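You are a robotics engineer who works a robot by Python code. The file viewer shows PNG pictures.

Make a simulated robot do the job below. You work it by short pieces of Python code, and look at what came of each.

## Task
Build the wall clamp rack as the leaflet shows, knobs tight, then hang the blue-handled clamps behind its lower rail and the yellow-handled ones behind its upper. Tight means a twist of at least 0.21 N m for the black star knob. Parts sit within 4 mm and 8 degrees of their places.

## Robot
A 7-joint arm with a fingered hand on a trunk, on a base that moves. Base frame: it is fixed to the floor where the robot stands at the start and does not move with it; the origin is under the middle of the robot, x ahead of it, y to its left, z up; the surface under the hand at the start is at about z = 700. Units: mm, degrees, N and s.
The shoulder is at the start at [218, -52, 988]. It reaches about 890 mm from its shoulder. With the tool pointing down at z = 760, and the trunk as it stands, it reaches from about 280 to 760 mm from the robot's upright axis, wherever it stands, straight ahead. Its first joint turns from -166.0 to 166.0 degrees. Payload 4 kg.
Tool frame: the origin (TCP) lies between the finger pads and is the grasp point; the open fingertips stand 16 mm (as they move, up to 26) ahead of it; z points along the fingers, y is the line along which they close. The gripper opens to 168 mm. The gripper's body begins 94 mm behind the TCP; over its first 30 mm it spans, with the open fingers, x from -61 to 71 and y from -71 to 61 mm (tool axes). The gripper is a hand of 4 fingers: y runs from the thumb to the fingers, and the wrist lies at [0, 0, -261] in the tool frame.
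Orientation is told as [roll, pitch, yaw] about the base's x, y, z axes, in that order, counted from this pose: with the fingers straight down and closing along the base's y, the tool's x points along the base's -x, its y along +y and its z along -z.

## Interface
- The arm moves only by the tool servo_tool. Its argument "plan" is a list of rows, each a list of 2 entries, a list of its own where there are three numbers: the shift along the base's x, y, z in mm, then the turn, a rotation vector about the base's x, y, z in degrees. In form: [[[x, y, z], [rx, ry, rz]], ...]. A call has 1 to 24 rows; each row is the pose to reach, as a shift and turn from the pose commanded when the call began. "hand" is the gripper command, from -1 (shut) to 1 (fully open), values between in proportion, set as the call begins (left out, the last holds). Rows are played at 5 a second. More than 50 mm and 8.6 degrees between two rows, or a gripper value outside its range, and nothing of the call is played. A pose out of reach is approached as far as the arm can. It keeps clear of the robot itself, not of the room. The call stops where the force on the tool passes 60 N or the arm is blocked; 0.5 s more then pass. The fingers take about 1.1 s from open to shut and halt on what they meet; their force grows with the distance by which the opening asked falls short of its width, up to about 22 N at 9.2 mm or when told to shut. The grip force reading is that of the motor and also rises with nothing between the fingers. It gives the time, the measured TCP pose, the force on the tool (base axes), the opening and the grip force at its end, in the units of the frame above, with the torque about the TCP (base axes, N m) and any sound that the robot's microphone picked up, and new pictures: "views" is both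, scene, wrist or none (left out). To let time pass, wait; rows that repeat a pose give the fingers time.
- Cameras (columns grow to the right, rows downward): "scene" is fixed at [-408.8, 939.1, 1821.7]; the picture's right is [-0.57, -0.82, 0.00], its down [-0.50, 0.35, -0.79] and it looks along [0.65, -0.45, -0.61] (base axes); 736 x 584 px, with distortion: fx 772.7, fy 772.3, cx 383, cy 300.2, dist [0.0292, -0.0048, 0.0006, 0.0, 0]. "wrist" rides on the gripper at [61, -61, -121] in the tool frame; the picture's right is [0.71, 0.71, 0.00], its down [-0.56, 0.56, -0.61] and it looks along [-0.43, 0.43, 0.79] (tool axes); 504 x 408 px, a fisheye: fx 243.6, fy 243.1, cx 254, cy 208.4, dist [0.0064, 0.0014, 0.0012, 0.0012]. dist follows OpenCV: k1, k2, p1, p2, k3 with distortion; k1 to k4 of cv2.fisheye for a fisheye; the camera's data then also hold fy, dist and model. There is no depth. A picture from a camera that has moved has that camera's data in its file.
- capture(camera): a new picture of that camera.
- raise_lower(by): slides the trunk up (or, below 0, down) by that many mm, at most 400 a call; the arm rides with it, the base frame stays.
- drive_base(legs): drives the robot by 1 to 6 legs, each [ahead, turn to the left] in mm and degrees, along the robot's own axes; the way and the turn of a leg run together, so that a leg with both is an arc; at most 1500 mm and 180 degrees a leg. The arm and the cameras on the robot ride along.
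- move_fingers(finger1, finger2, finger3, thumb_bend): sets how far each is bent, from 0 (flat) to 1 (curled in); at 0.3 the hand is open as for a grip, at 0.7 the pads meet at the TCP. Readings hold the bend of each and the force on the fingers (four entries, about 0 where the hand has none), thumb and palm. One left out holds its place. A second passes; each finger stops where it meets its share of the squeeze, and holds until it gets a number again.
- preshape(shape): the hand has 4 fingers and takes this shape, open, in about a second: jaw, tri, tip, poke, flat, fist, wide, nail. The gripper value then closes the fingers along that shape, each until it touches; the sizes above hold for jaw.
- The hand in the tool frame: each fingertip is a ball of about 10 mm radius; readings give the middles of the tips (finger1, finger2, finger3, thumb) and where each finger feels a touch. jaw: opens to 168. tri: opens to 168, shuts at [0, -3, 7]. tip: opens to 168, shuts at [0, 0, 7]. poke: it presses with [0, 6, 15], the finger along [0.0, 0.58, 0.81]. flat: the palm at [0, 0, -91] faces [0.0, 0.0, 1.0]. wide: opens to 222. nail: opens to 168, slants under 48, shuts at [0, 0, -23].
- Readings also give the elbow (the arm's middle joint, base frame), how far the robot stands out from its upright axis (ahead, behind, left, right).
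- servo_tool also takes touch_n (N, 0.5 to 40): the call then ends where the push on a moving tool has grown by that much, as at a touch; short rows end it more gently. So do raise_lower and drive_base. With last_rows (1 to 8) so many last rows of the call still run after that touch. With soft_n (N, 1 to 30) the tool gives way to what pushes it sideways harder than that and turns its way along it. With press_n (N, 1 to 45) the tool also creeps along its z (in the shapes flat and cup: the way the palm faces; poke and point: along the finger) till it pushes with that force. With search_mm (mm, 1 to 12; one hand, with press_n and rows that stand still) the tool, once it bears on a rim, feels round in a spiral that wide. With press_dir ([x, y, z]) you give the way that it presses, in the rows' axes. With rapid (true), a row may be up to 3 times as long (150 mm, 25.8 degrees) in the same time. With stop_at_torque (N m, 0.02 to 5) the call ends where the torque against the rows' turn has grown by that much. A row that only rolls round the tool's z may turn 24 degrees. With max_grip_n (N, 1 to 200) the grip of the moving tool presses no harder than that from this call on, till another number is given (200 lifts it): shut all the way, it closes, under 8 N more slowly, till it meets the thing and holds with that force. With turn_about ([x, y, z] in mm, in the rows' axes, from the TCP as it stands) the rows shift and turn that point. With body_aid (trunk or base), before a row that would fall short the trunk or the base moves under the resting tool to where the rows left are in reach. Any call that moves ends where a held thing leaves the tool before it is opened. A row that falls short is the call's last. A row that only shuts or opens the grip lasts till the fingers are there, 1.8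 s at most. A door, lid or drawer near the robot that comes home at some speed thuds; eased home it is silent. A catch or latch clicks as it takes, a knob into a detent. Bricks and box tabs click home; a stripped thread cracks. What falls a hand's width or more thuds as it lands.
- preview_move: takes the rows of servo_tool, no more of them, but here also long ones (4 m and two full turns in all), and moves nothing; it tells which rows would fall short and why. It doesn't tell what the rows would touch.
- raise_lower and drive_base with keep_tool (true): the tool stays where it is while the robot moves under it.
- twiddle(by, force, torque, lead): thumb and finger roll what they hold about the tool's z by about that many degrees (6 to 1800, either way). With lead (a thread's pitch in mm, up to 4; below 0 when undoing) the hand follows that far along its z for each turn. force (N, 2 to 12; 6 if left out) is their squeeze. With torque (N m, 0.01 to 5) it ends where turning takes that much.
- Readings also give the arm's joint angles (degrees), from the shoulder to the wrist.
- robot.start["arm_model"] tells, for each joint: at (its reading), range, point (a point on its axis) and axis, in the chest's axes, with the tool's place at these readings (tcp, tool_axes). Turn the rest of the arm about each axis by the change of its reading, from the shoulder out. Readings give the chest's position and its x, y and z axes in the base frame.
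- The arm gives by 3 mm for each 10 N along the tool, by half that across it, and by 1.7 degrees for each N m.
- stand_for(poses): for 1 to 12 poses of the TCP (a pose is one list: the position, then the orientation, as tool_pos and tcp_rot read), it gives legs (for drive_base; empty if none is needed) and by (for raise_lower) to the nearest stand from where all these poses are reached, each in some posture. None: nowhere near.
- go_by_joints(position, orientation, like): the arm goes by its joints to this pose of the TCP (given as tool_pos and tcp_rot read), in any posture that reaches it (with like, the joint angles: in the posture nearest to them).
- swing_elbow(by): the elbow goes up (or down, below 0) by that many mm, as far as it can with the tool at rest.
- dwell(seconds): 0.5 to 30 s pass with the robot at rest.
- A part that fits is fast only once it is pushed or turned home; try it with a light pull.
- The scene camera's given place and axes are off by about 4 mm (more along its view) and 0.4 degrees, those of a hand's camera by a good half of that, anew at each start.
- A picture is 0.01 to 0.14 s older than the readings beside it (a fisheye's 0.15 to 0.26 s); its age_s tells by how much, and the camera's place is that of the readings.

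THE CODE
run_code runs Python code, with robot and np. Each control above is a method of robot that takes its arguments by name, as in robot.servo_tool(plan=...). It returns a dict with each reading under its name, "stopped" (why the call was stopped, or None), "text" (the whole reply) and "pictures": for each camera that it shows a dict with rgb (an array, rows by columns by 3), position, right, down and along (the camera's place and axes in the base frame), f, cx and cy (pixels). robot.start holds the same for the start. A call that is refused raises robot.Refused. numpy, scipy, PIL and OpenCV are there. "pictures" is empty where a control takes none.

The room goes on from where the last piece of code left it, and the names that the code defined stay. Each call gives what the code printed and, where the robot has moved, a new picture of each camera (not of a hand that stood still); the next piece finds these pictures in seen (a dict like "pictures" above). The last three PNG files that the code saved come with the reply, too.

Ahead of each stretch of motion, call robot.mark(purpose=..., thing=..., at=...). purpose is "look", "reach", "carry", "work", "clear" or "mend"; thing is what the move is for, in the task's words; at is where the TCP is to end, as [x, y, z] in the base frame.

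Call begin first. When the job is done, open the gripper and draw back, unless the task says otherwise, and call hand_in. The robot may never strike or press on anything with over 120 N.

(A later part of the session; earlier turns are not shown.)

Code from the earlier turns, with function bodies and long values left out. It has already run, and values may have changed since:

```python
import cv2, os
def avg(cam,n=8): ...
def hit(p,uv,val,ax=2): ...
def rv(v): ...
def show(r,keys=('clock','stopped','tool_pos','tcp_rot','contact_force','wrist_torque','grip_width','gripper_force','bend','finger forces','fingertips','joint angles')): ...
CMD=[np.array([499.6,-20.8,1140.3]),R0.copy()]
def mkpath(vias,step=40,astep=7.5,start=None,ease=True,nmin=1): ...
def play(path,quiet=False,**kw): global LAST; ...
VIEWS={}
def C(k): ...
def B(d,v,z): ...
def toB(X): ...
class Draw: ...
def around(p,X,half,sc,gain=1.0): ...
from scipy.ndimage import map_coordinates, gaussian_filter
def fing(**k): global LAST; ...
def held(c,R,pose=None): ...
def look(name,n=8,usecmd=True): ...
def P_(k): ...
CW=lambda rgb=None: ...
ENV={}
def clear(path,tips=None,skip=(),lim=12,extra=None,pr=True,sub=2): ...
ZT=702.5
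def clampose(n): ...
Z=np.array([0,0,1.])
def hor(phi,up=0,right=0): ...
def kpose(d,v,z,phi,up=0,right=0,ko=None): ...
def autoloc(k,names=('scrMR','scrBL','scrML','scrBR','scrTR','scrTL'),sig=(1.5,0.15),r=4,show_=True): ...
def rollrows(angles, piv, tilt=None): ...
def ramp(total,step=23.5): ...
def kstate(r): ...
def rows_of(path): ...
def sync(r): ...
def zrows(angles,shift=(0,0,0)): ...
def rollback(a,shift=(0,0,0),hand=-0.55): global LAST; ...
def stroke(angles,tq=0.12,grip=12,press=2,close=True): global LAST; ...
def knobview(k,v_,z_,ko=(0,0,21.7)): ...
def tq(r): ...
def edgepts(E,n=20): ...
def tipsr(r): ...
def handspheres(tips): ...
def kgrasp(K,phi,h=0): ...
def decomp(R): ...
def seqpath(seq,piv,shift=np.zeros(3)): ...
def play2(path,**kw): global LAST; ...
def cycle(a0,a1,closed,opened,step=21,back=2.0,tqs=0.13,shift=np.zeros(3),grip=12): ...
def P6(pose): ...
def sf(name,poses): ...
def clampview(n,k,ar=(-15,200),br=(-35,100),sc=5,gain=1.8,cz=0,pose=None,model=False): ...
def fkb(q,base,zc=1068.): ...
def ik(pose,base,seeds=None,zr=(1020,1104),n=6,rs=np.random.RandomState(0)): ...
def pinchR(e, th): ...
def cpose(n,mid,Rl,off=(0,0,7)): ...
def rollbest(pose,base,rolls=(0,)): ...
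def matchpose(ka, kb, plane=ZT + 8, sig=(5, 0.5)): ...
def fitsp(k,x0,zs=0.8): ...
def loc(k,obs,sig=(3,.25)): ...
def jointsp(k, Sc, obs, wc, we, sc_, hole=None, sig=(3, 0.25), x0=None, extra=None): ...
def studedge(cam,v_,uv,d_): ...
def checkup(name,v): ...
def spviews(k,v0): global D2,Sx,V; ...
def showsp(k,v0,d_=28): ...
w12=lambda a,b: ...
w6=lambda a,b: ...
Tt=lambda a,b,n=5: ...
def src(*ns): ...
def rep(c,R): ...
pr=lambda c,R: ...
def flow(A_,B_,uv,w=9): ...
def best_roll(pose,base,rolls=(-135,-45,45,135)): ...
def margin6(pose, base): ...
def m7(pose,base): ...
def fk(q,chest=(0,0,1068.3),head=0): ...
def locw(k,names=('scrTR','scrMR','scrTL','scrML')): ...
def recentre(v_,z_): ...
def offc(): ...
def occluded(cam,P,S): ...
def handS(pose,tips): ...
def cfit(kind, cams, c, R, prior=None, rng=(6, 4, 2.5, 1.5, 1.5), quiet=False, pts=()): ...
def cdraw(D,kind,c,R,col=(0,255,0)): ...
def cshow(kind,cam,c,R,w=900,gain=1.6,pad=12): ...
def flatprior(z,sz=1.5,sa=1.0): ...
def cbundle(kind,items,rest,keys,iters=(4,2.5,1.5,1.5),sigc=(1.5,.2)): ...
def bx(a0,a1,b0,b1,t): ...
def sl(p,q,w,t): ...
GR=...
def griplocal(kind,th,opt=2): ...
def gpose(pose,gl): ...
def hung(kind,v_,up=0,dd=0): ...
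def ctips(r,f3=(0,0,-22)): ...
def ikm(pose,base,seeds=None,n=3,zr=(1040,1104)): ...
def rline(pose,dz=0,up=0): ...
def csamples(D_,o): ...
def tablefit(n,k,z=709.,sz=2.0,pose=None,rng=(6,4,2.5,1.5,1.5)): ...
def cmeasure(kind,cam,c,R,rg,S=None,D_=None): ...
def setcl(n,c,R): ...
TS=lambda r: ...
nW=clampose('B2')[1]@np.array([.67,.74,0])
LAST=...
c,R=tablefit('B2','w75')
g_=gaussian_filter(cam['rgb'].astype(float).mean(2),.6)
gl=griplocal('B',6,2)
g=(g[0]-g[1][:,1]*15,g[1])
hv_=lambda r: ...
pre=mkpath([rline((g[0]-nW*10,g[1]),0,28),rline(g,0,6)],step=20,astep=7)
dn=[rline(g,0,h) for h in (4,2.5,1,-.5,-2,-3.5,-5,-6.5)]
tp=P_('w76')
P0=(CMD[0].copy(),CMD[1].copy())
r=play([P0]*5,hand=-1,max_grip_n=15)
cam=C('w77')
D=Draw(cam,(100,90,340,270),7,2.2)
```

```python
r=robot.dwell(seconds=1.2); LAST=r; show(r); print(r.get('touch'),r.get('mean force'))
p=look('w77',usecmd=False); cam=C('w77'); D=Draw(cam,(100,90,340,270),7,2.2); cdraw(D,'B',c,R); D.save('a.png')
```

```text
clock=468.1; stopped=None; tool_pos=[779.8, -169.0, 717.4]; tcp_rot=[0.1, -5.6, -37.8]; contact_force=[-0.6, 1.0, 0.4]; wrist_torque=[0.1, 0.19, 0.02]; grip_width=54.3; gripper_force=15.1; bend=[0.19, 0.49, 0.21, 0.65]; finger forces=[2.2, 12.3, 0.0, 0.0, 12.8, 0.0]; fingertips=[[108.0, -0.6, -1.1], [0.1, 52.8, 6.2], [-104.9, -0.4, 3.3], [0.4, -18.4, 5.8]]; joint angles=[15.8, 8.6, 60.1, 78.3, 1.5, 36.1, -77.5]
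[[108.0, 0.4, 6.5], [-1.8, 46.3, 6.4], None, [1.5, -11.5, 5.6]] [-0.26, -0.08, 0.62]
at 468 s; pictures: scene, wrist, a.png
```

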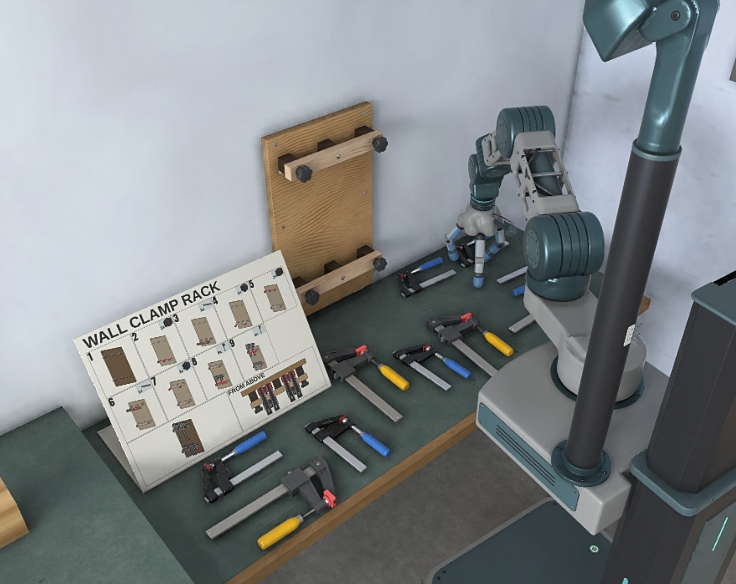

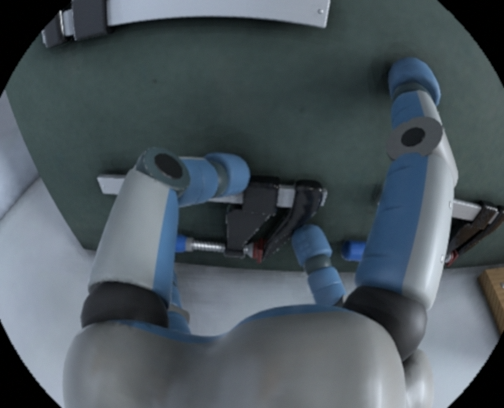

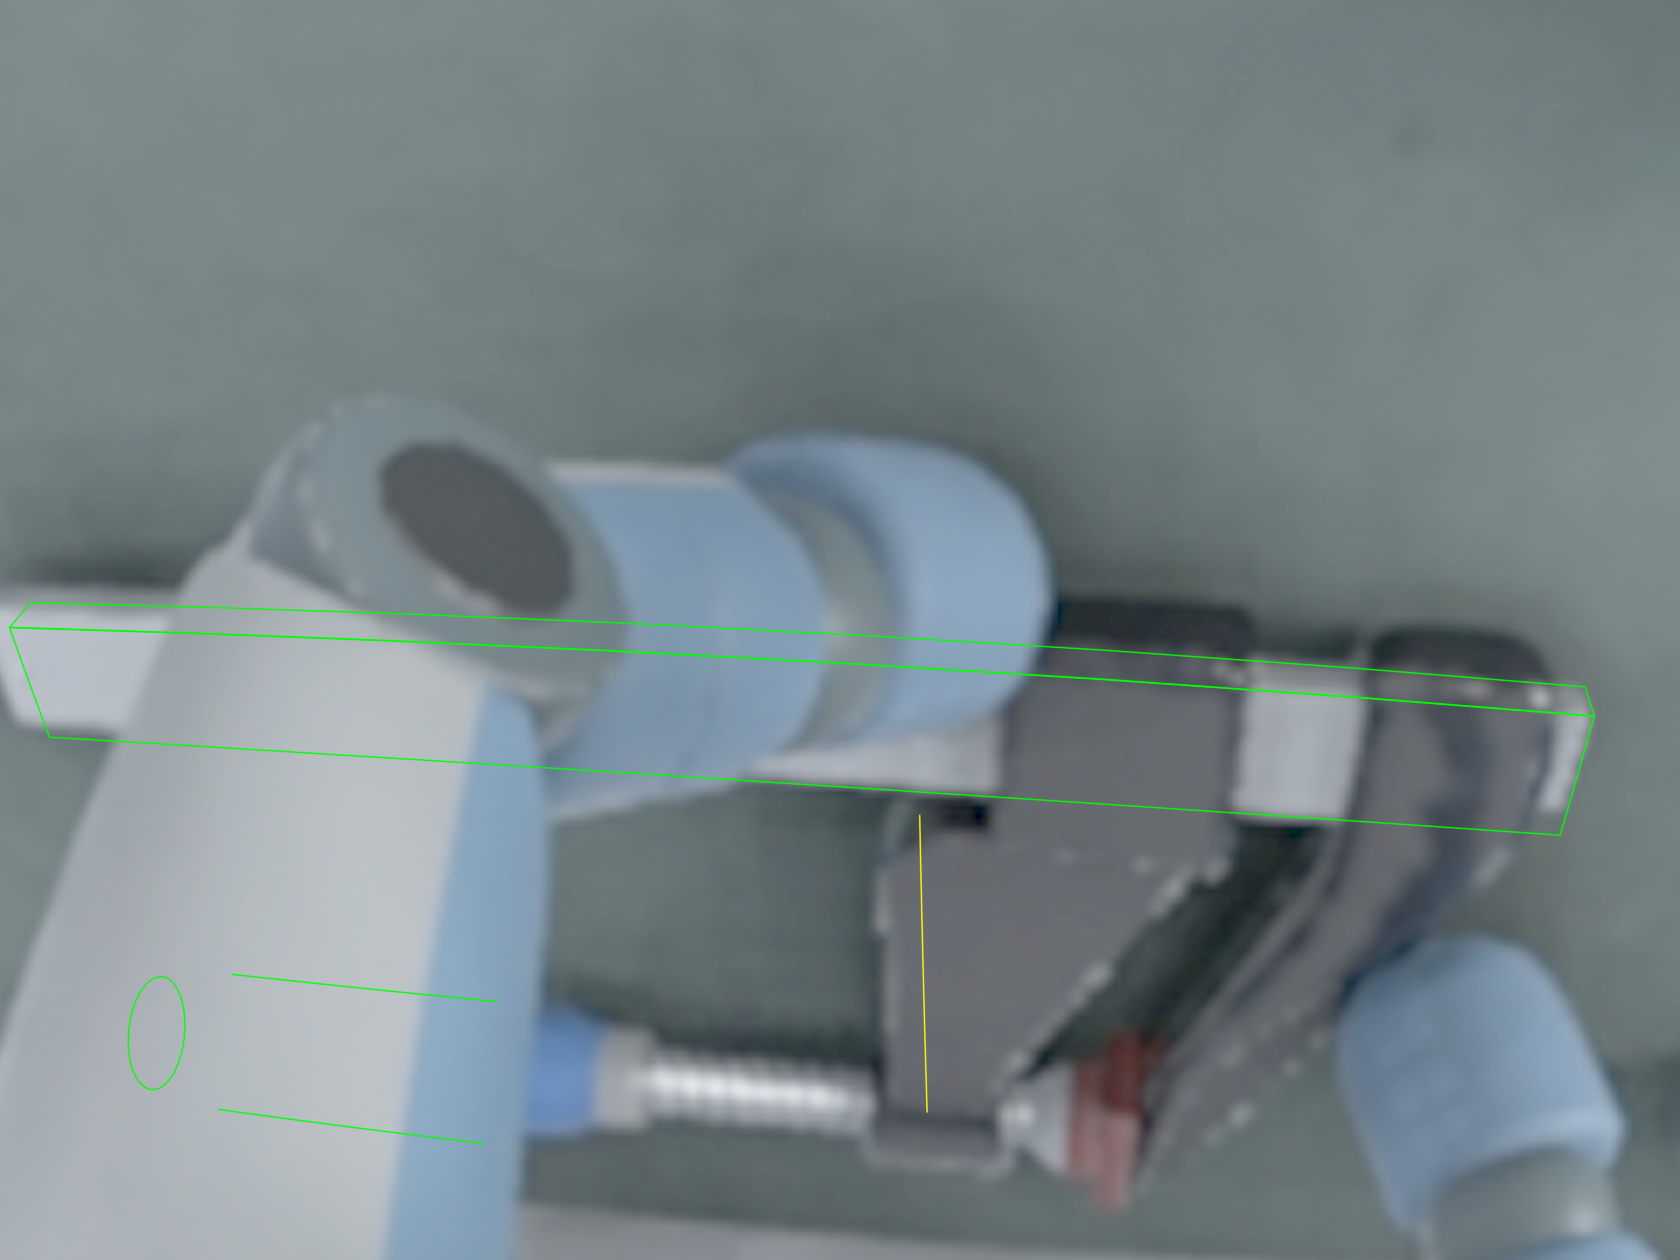

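```python
r=fing(finger1=0.05,finger3=0.15); print(r.get('touch'))
H0=held(c,R,P_('w77'))
robot.mark(purpose='carry',thing='blue-handled clamp (first) to the lower rail',at=[float(x) for x in gpose(hung('B',68),griplocal('B',60,2))[0]])
r=play([rline((P0[0]-nW*h*.3,P0[1]),0,h) for h in (2,6,12,19,25,25)]); print(r.get('touch'),r.get('mean force'))
p=look('w78'); cam=C('w78'); D=Draw(cam,(60,90,340,270),6,2.2); tp=P_('w78'); cdraw(D,'B',tp[0]+tp[1]@H0[0],tp[1]@H0[1]); D.save('a.png')
```

```text
clock=469.1; stopped=None; contact_force=[-0.1, 0.4, 0.5]; grip_width=108.7; bend=[0.08, 0.5, 0.16, 0.65]; finger forces=[0.1, 12.6, 0.0, 0.1, 14.2, 0.1]; fingertips=[[121.4, 0.1, -11.1], [0.1, 52.2, 5.4], [-111.7, -0.1, -3.4], [0.4, -18.4, 5.8]]
[None, [-2.2, 46.0, 4.9], None, [1.3, -12.0, 6.7]]
clock=470.5; stopped=None; tool_pos=[775.6, -164.6, 742.7]; tcp_rot=[0.1, -5.9, -37.9]; contact_force=[-0.9, -0.3, -1.1]; wrist_torque=[0.03, 0.05, -0.02]; grip_width=109.5; gripper_force=12.8; bend=[0.07, 0.5, 0.15, 0.66]; finger forces=[0.0, 11.7, 0.0, 0.0, 13.0, 0.1]; fingertips=[[121.5, -0.4, -11.4], [0.1, 52.2, 5.4], [-112.6, 0.0, -3.9], [0.4, -18.4, 5.8]]; joint angles=[15.4, 9.0, 54.8, 82.9, 1.5, 36.5, -77.5]
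  err [1.39 0.54 0.6 ] [0.06 0.08 0.  ]
[None, [-1.4, 46.6, 6.4], None, [1.5, -12.0, 7.2]] None
at 470 s; pictures: scene, wrist, a.png
```

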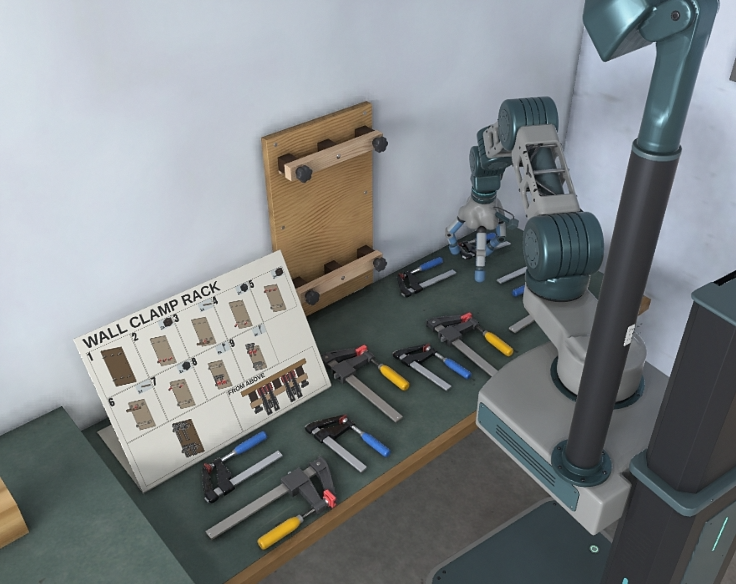

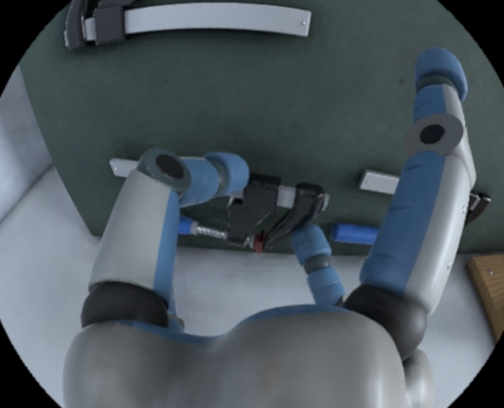

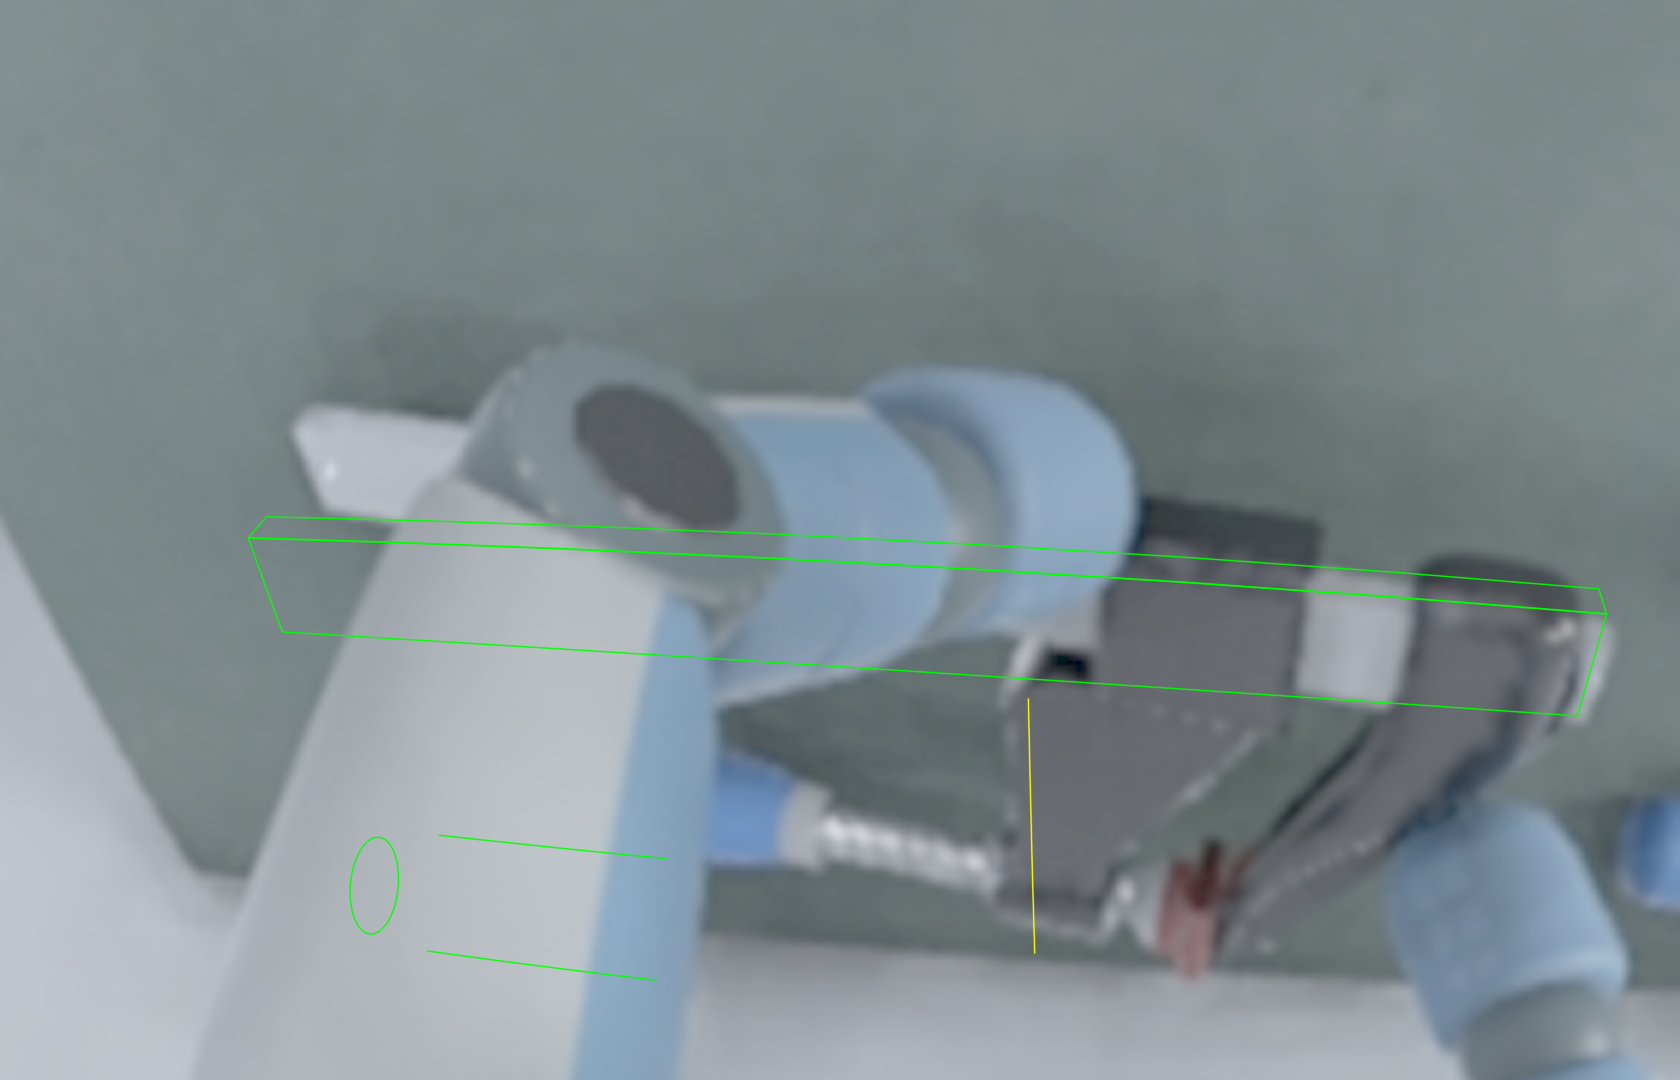

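```python
P1=(CMD[0].copy(),CMD[1].copy())
r=play([rline(P1,0,h) for h in (8,24,44,64,84,102,116,126,130,130,130)]); print(r.get('touch'),r.get('mean force'))
p=look('w79'); Sx=avg('scene',8); cam=C('w79'); tp=P_('w79')
def inhand(H,phi,tips=None):
    # the clamp's pose in the tool frame after it has pivoted by phi about the pinch line
    t=np.array(LAST['fingertips'] if tips is None else tips); m=(t[1]+t[3])/2; ax=(t[1]-t[3])/np.linalg.norm(t[1]-t[3]); Q=rv(ax*phi); return m+Q@(H[0]-m),Q@H[1]
def world(H,tp): return tp[0]+tp[1]@H[0],tp[1]@H[1]
D=Draw(cam,(60,0,400,290),5,2.0); cs=C(Sx); D2=around(cs,tp[0]-Z*30,70,9,1.6)
for ph,col in ((40,(255,0,0)),(60,(0,255,0)),(80,(0,255,255))):
    cw_=world(inhand(H0,ph),tp); cdraw(D,'B',*cw_,col); cdraw(D2,'B',*cw_,col)
D.save('a.png'); D2.save('b.png')
```

```text
clock=472.8; stopped=None; tool_pos=[773.8, -164.4, 873.0]; tcp_rot=[0.1, -5.9, -37.9]; contact_force=[-0.7, 0.7, -2.0]; wrist_torque=[-0.01, 0.03, 0.0]; grip_width=109.8; gripper_force=12.9; bend=[0.07, 0.5, 0.15, 0.66]; finger forces=[0.0, 11.6, 0.0, 0.0, 13.9, 0.1]; fingertips=[[121.5, -0.4, -11.4], [0.1, 52.2, 5.4], [-112.6, 0.0, -3.9], [0.4, -18.4, 5.8]]; joint angles=[15.6, 8.5, 38.3, 83.2, 2.1, 52.7, -78.0]
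  err [-0.41  0.74  0.9 ] [0.06 0.08 0.  ]
[None, [-0.8, 45.6, 7.6], None, [1.1, -13.2, 9.0]] [-0.24, -0.15, -2.04]
at 473 s; pictures: scene, wrist, a.png, b.png
```

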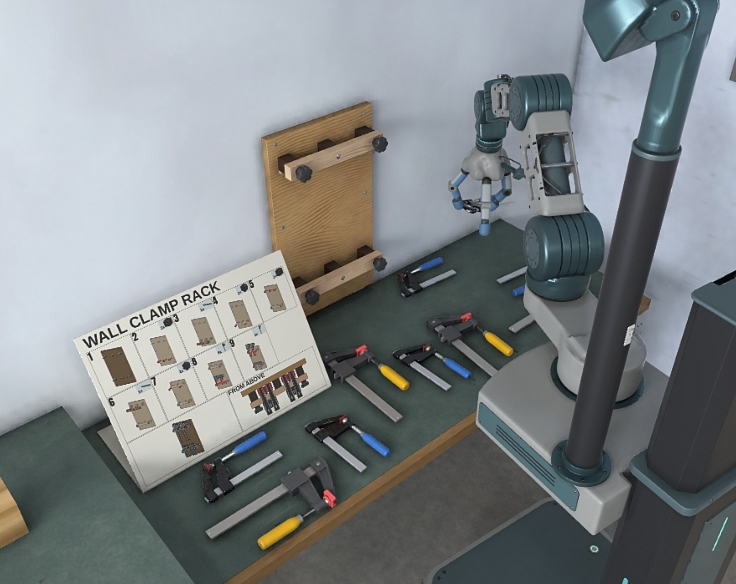

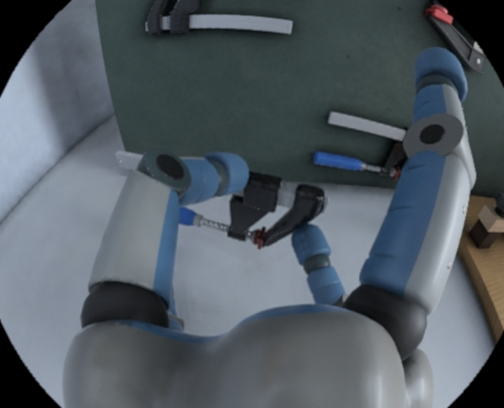

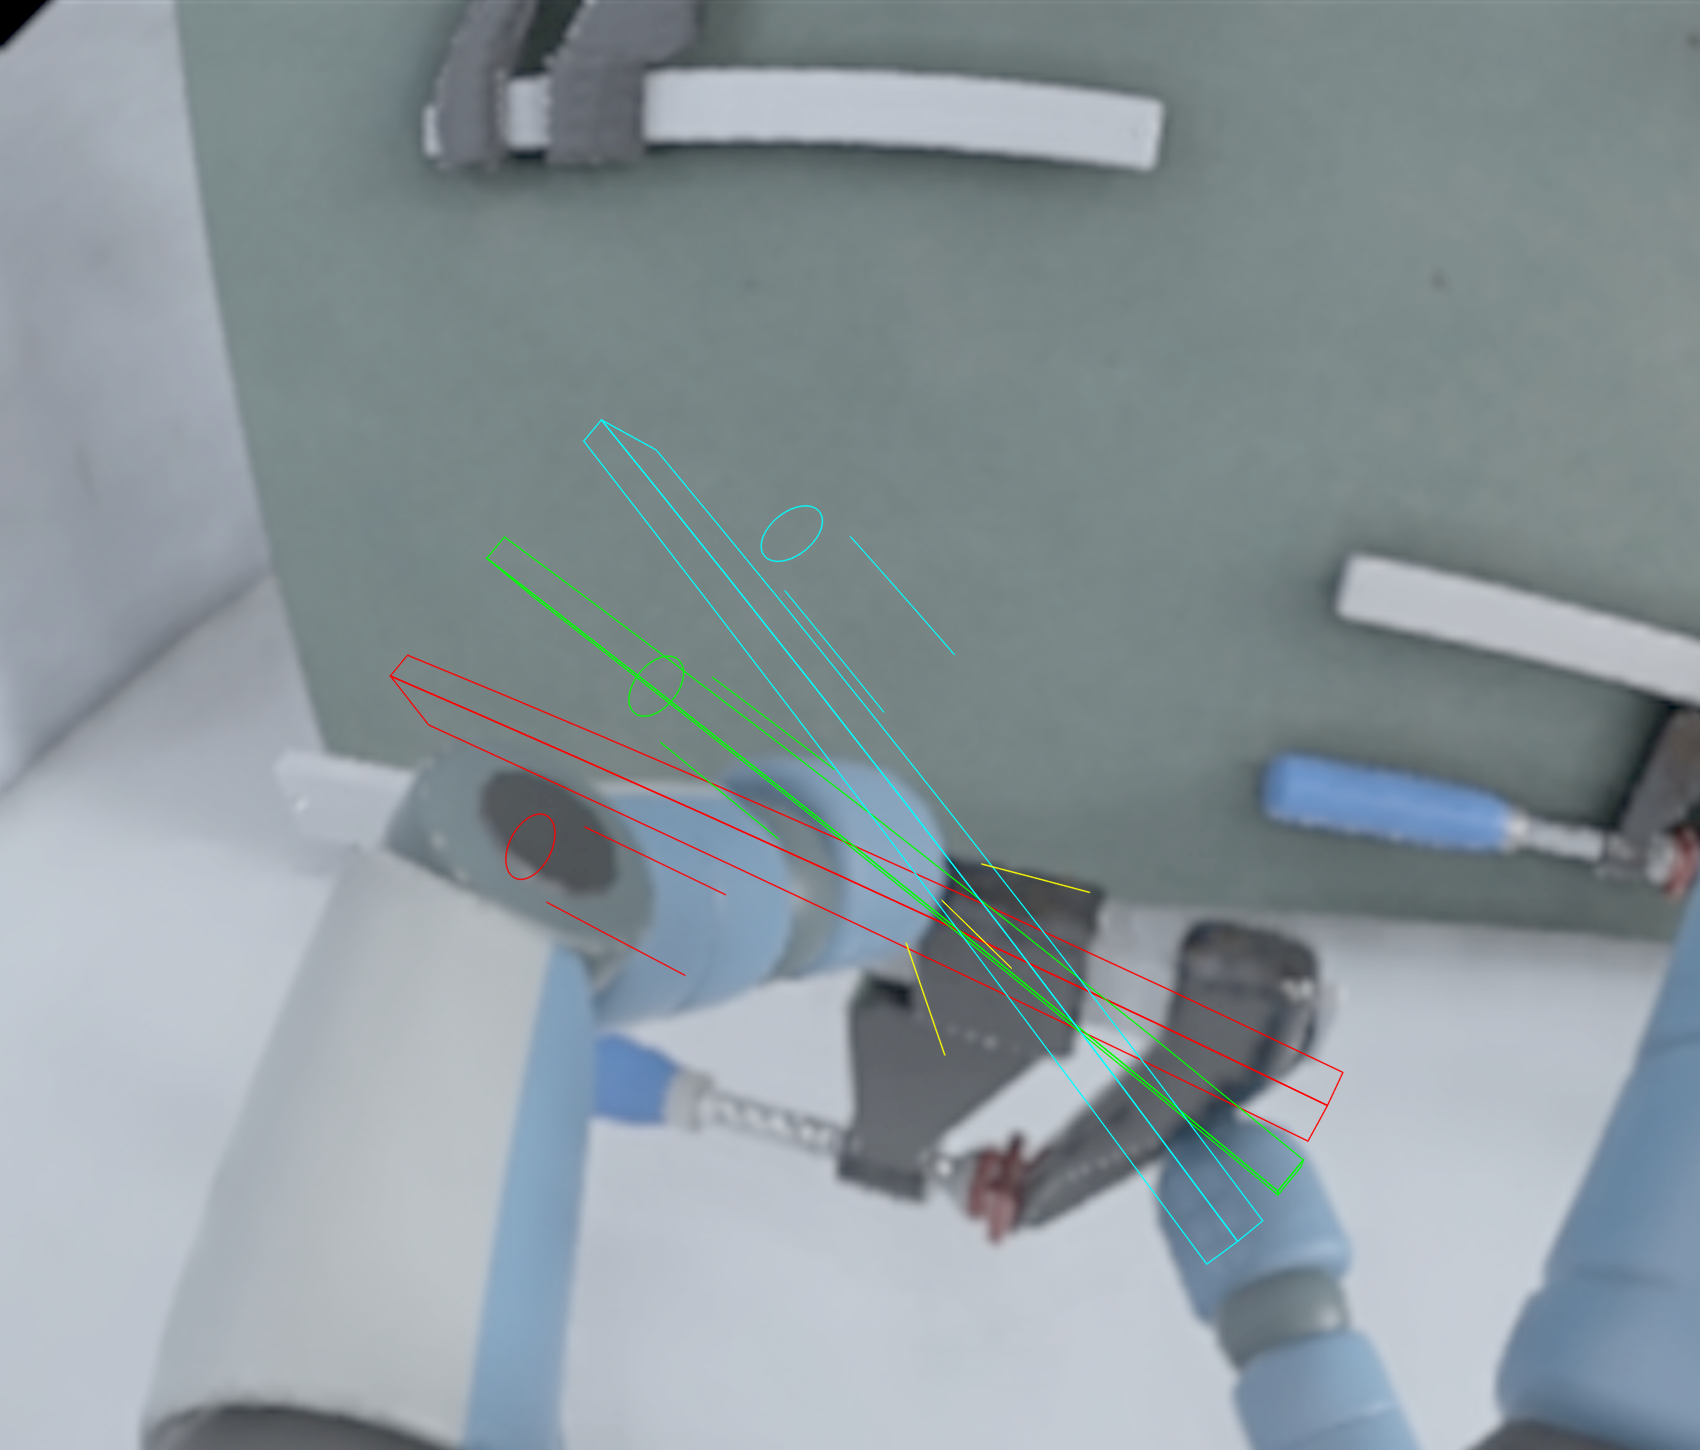

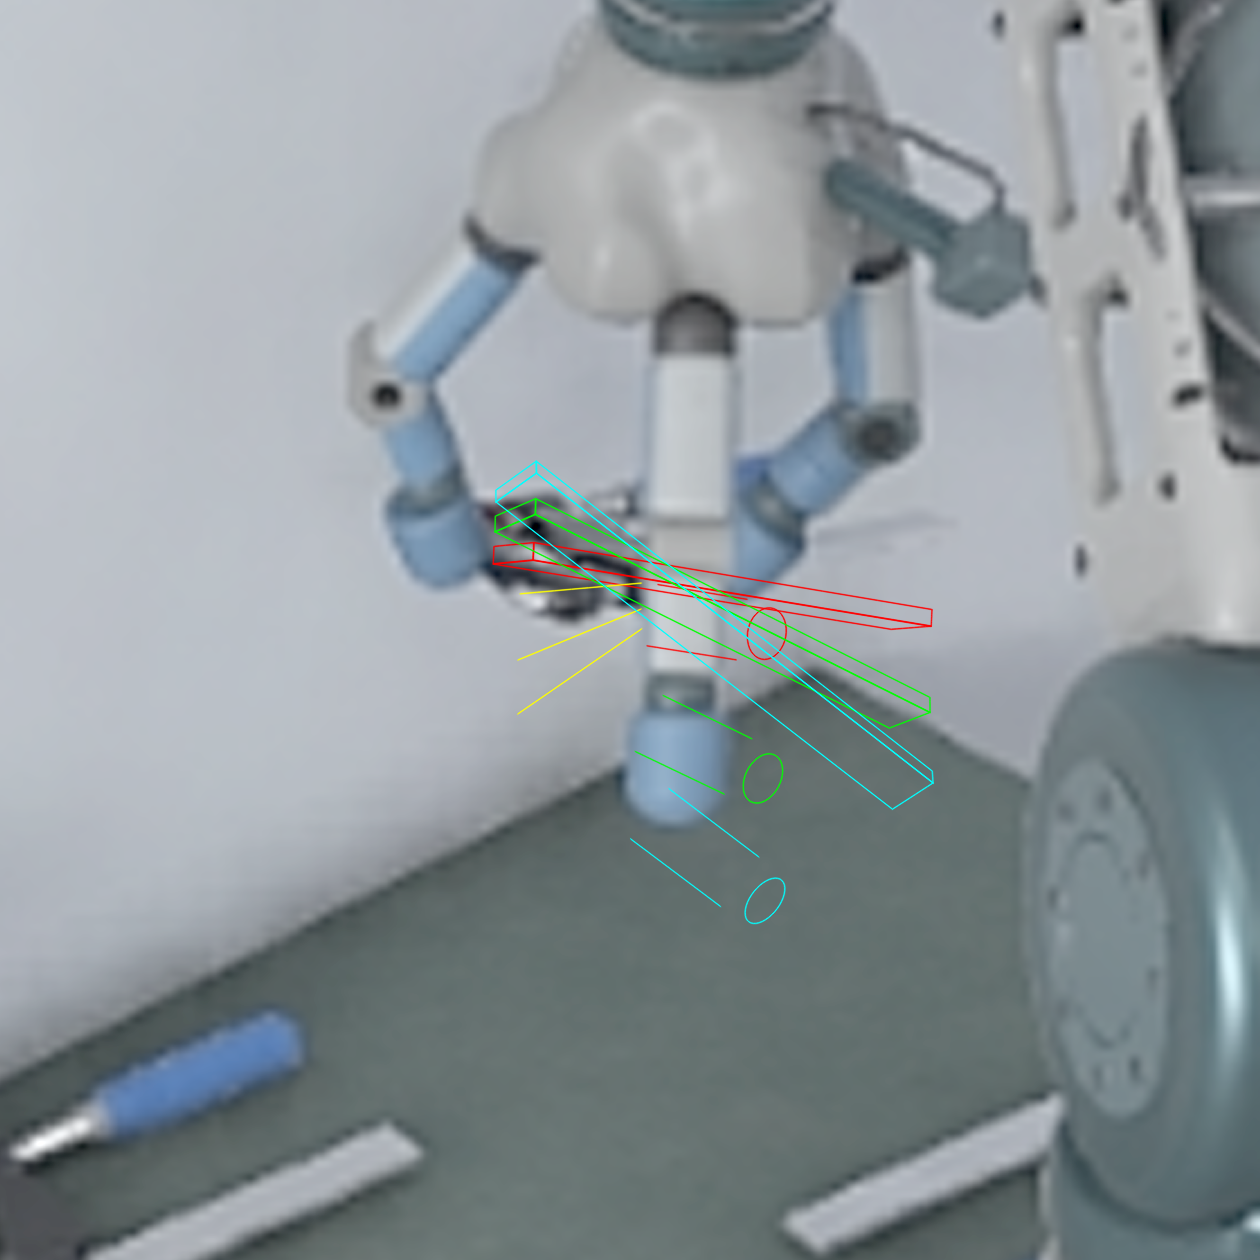

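```python
def zoomed(k,box,sc,gain=2.4,grid=True):
    D=Draw(CW(VIEWS[k]['rgb']),box,sc,gain)
    if grid:
        for x in range(int(np.ceil(box[0]/10))*10,box[2],10):
            cv2.putText(D.im,str(x),(int((x-box[0])*sc)-12,12),0,.4,(255,255,0),1)
            for y in range(int(np.ceil(box[1]/10))*10,box[3],10): cv2.circle(D.im,(int((x-box[0])*sc),int((y-box[1])*sc)),1,(255,255,0),-1)
        for y in range(int(np.ceil(box[1]/10))*10,box[3],10): cv2.putText(D.im,str(y),(0,int((y-box[1])*sc)+4),0,.4,(255,255,0),1)
    return D
cv2.imwrite('a.png',np.vstack([zoomed(k,(90,140,340,268),7.5).im for k in('w77','w79')])[...,::-1])
cv2.imwrite('b.png',np.vstack([clampview('B2','w76',ar=(-10,130),br=(-22,75),sc=9,cz=cz,gain=2.4,pose=tablefit('B2','w76',pose=(c,R),z=707.5)) for cz in (5.5,)])[...,::-1])
```

```text
fisheye {'bar': (17, 0.05), 'handle': (5, 0.1), 'head': (3, 0.03)}
B2 w76 [ 780.59 -124.25  706.83] -86.3 [0.9  1.73]
at 473 s; pictures: a.png, b.png
```

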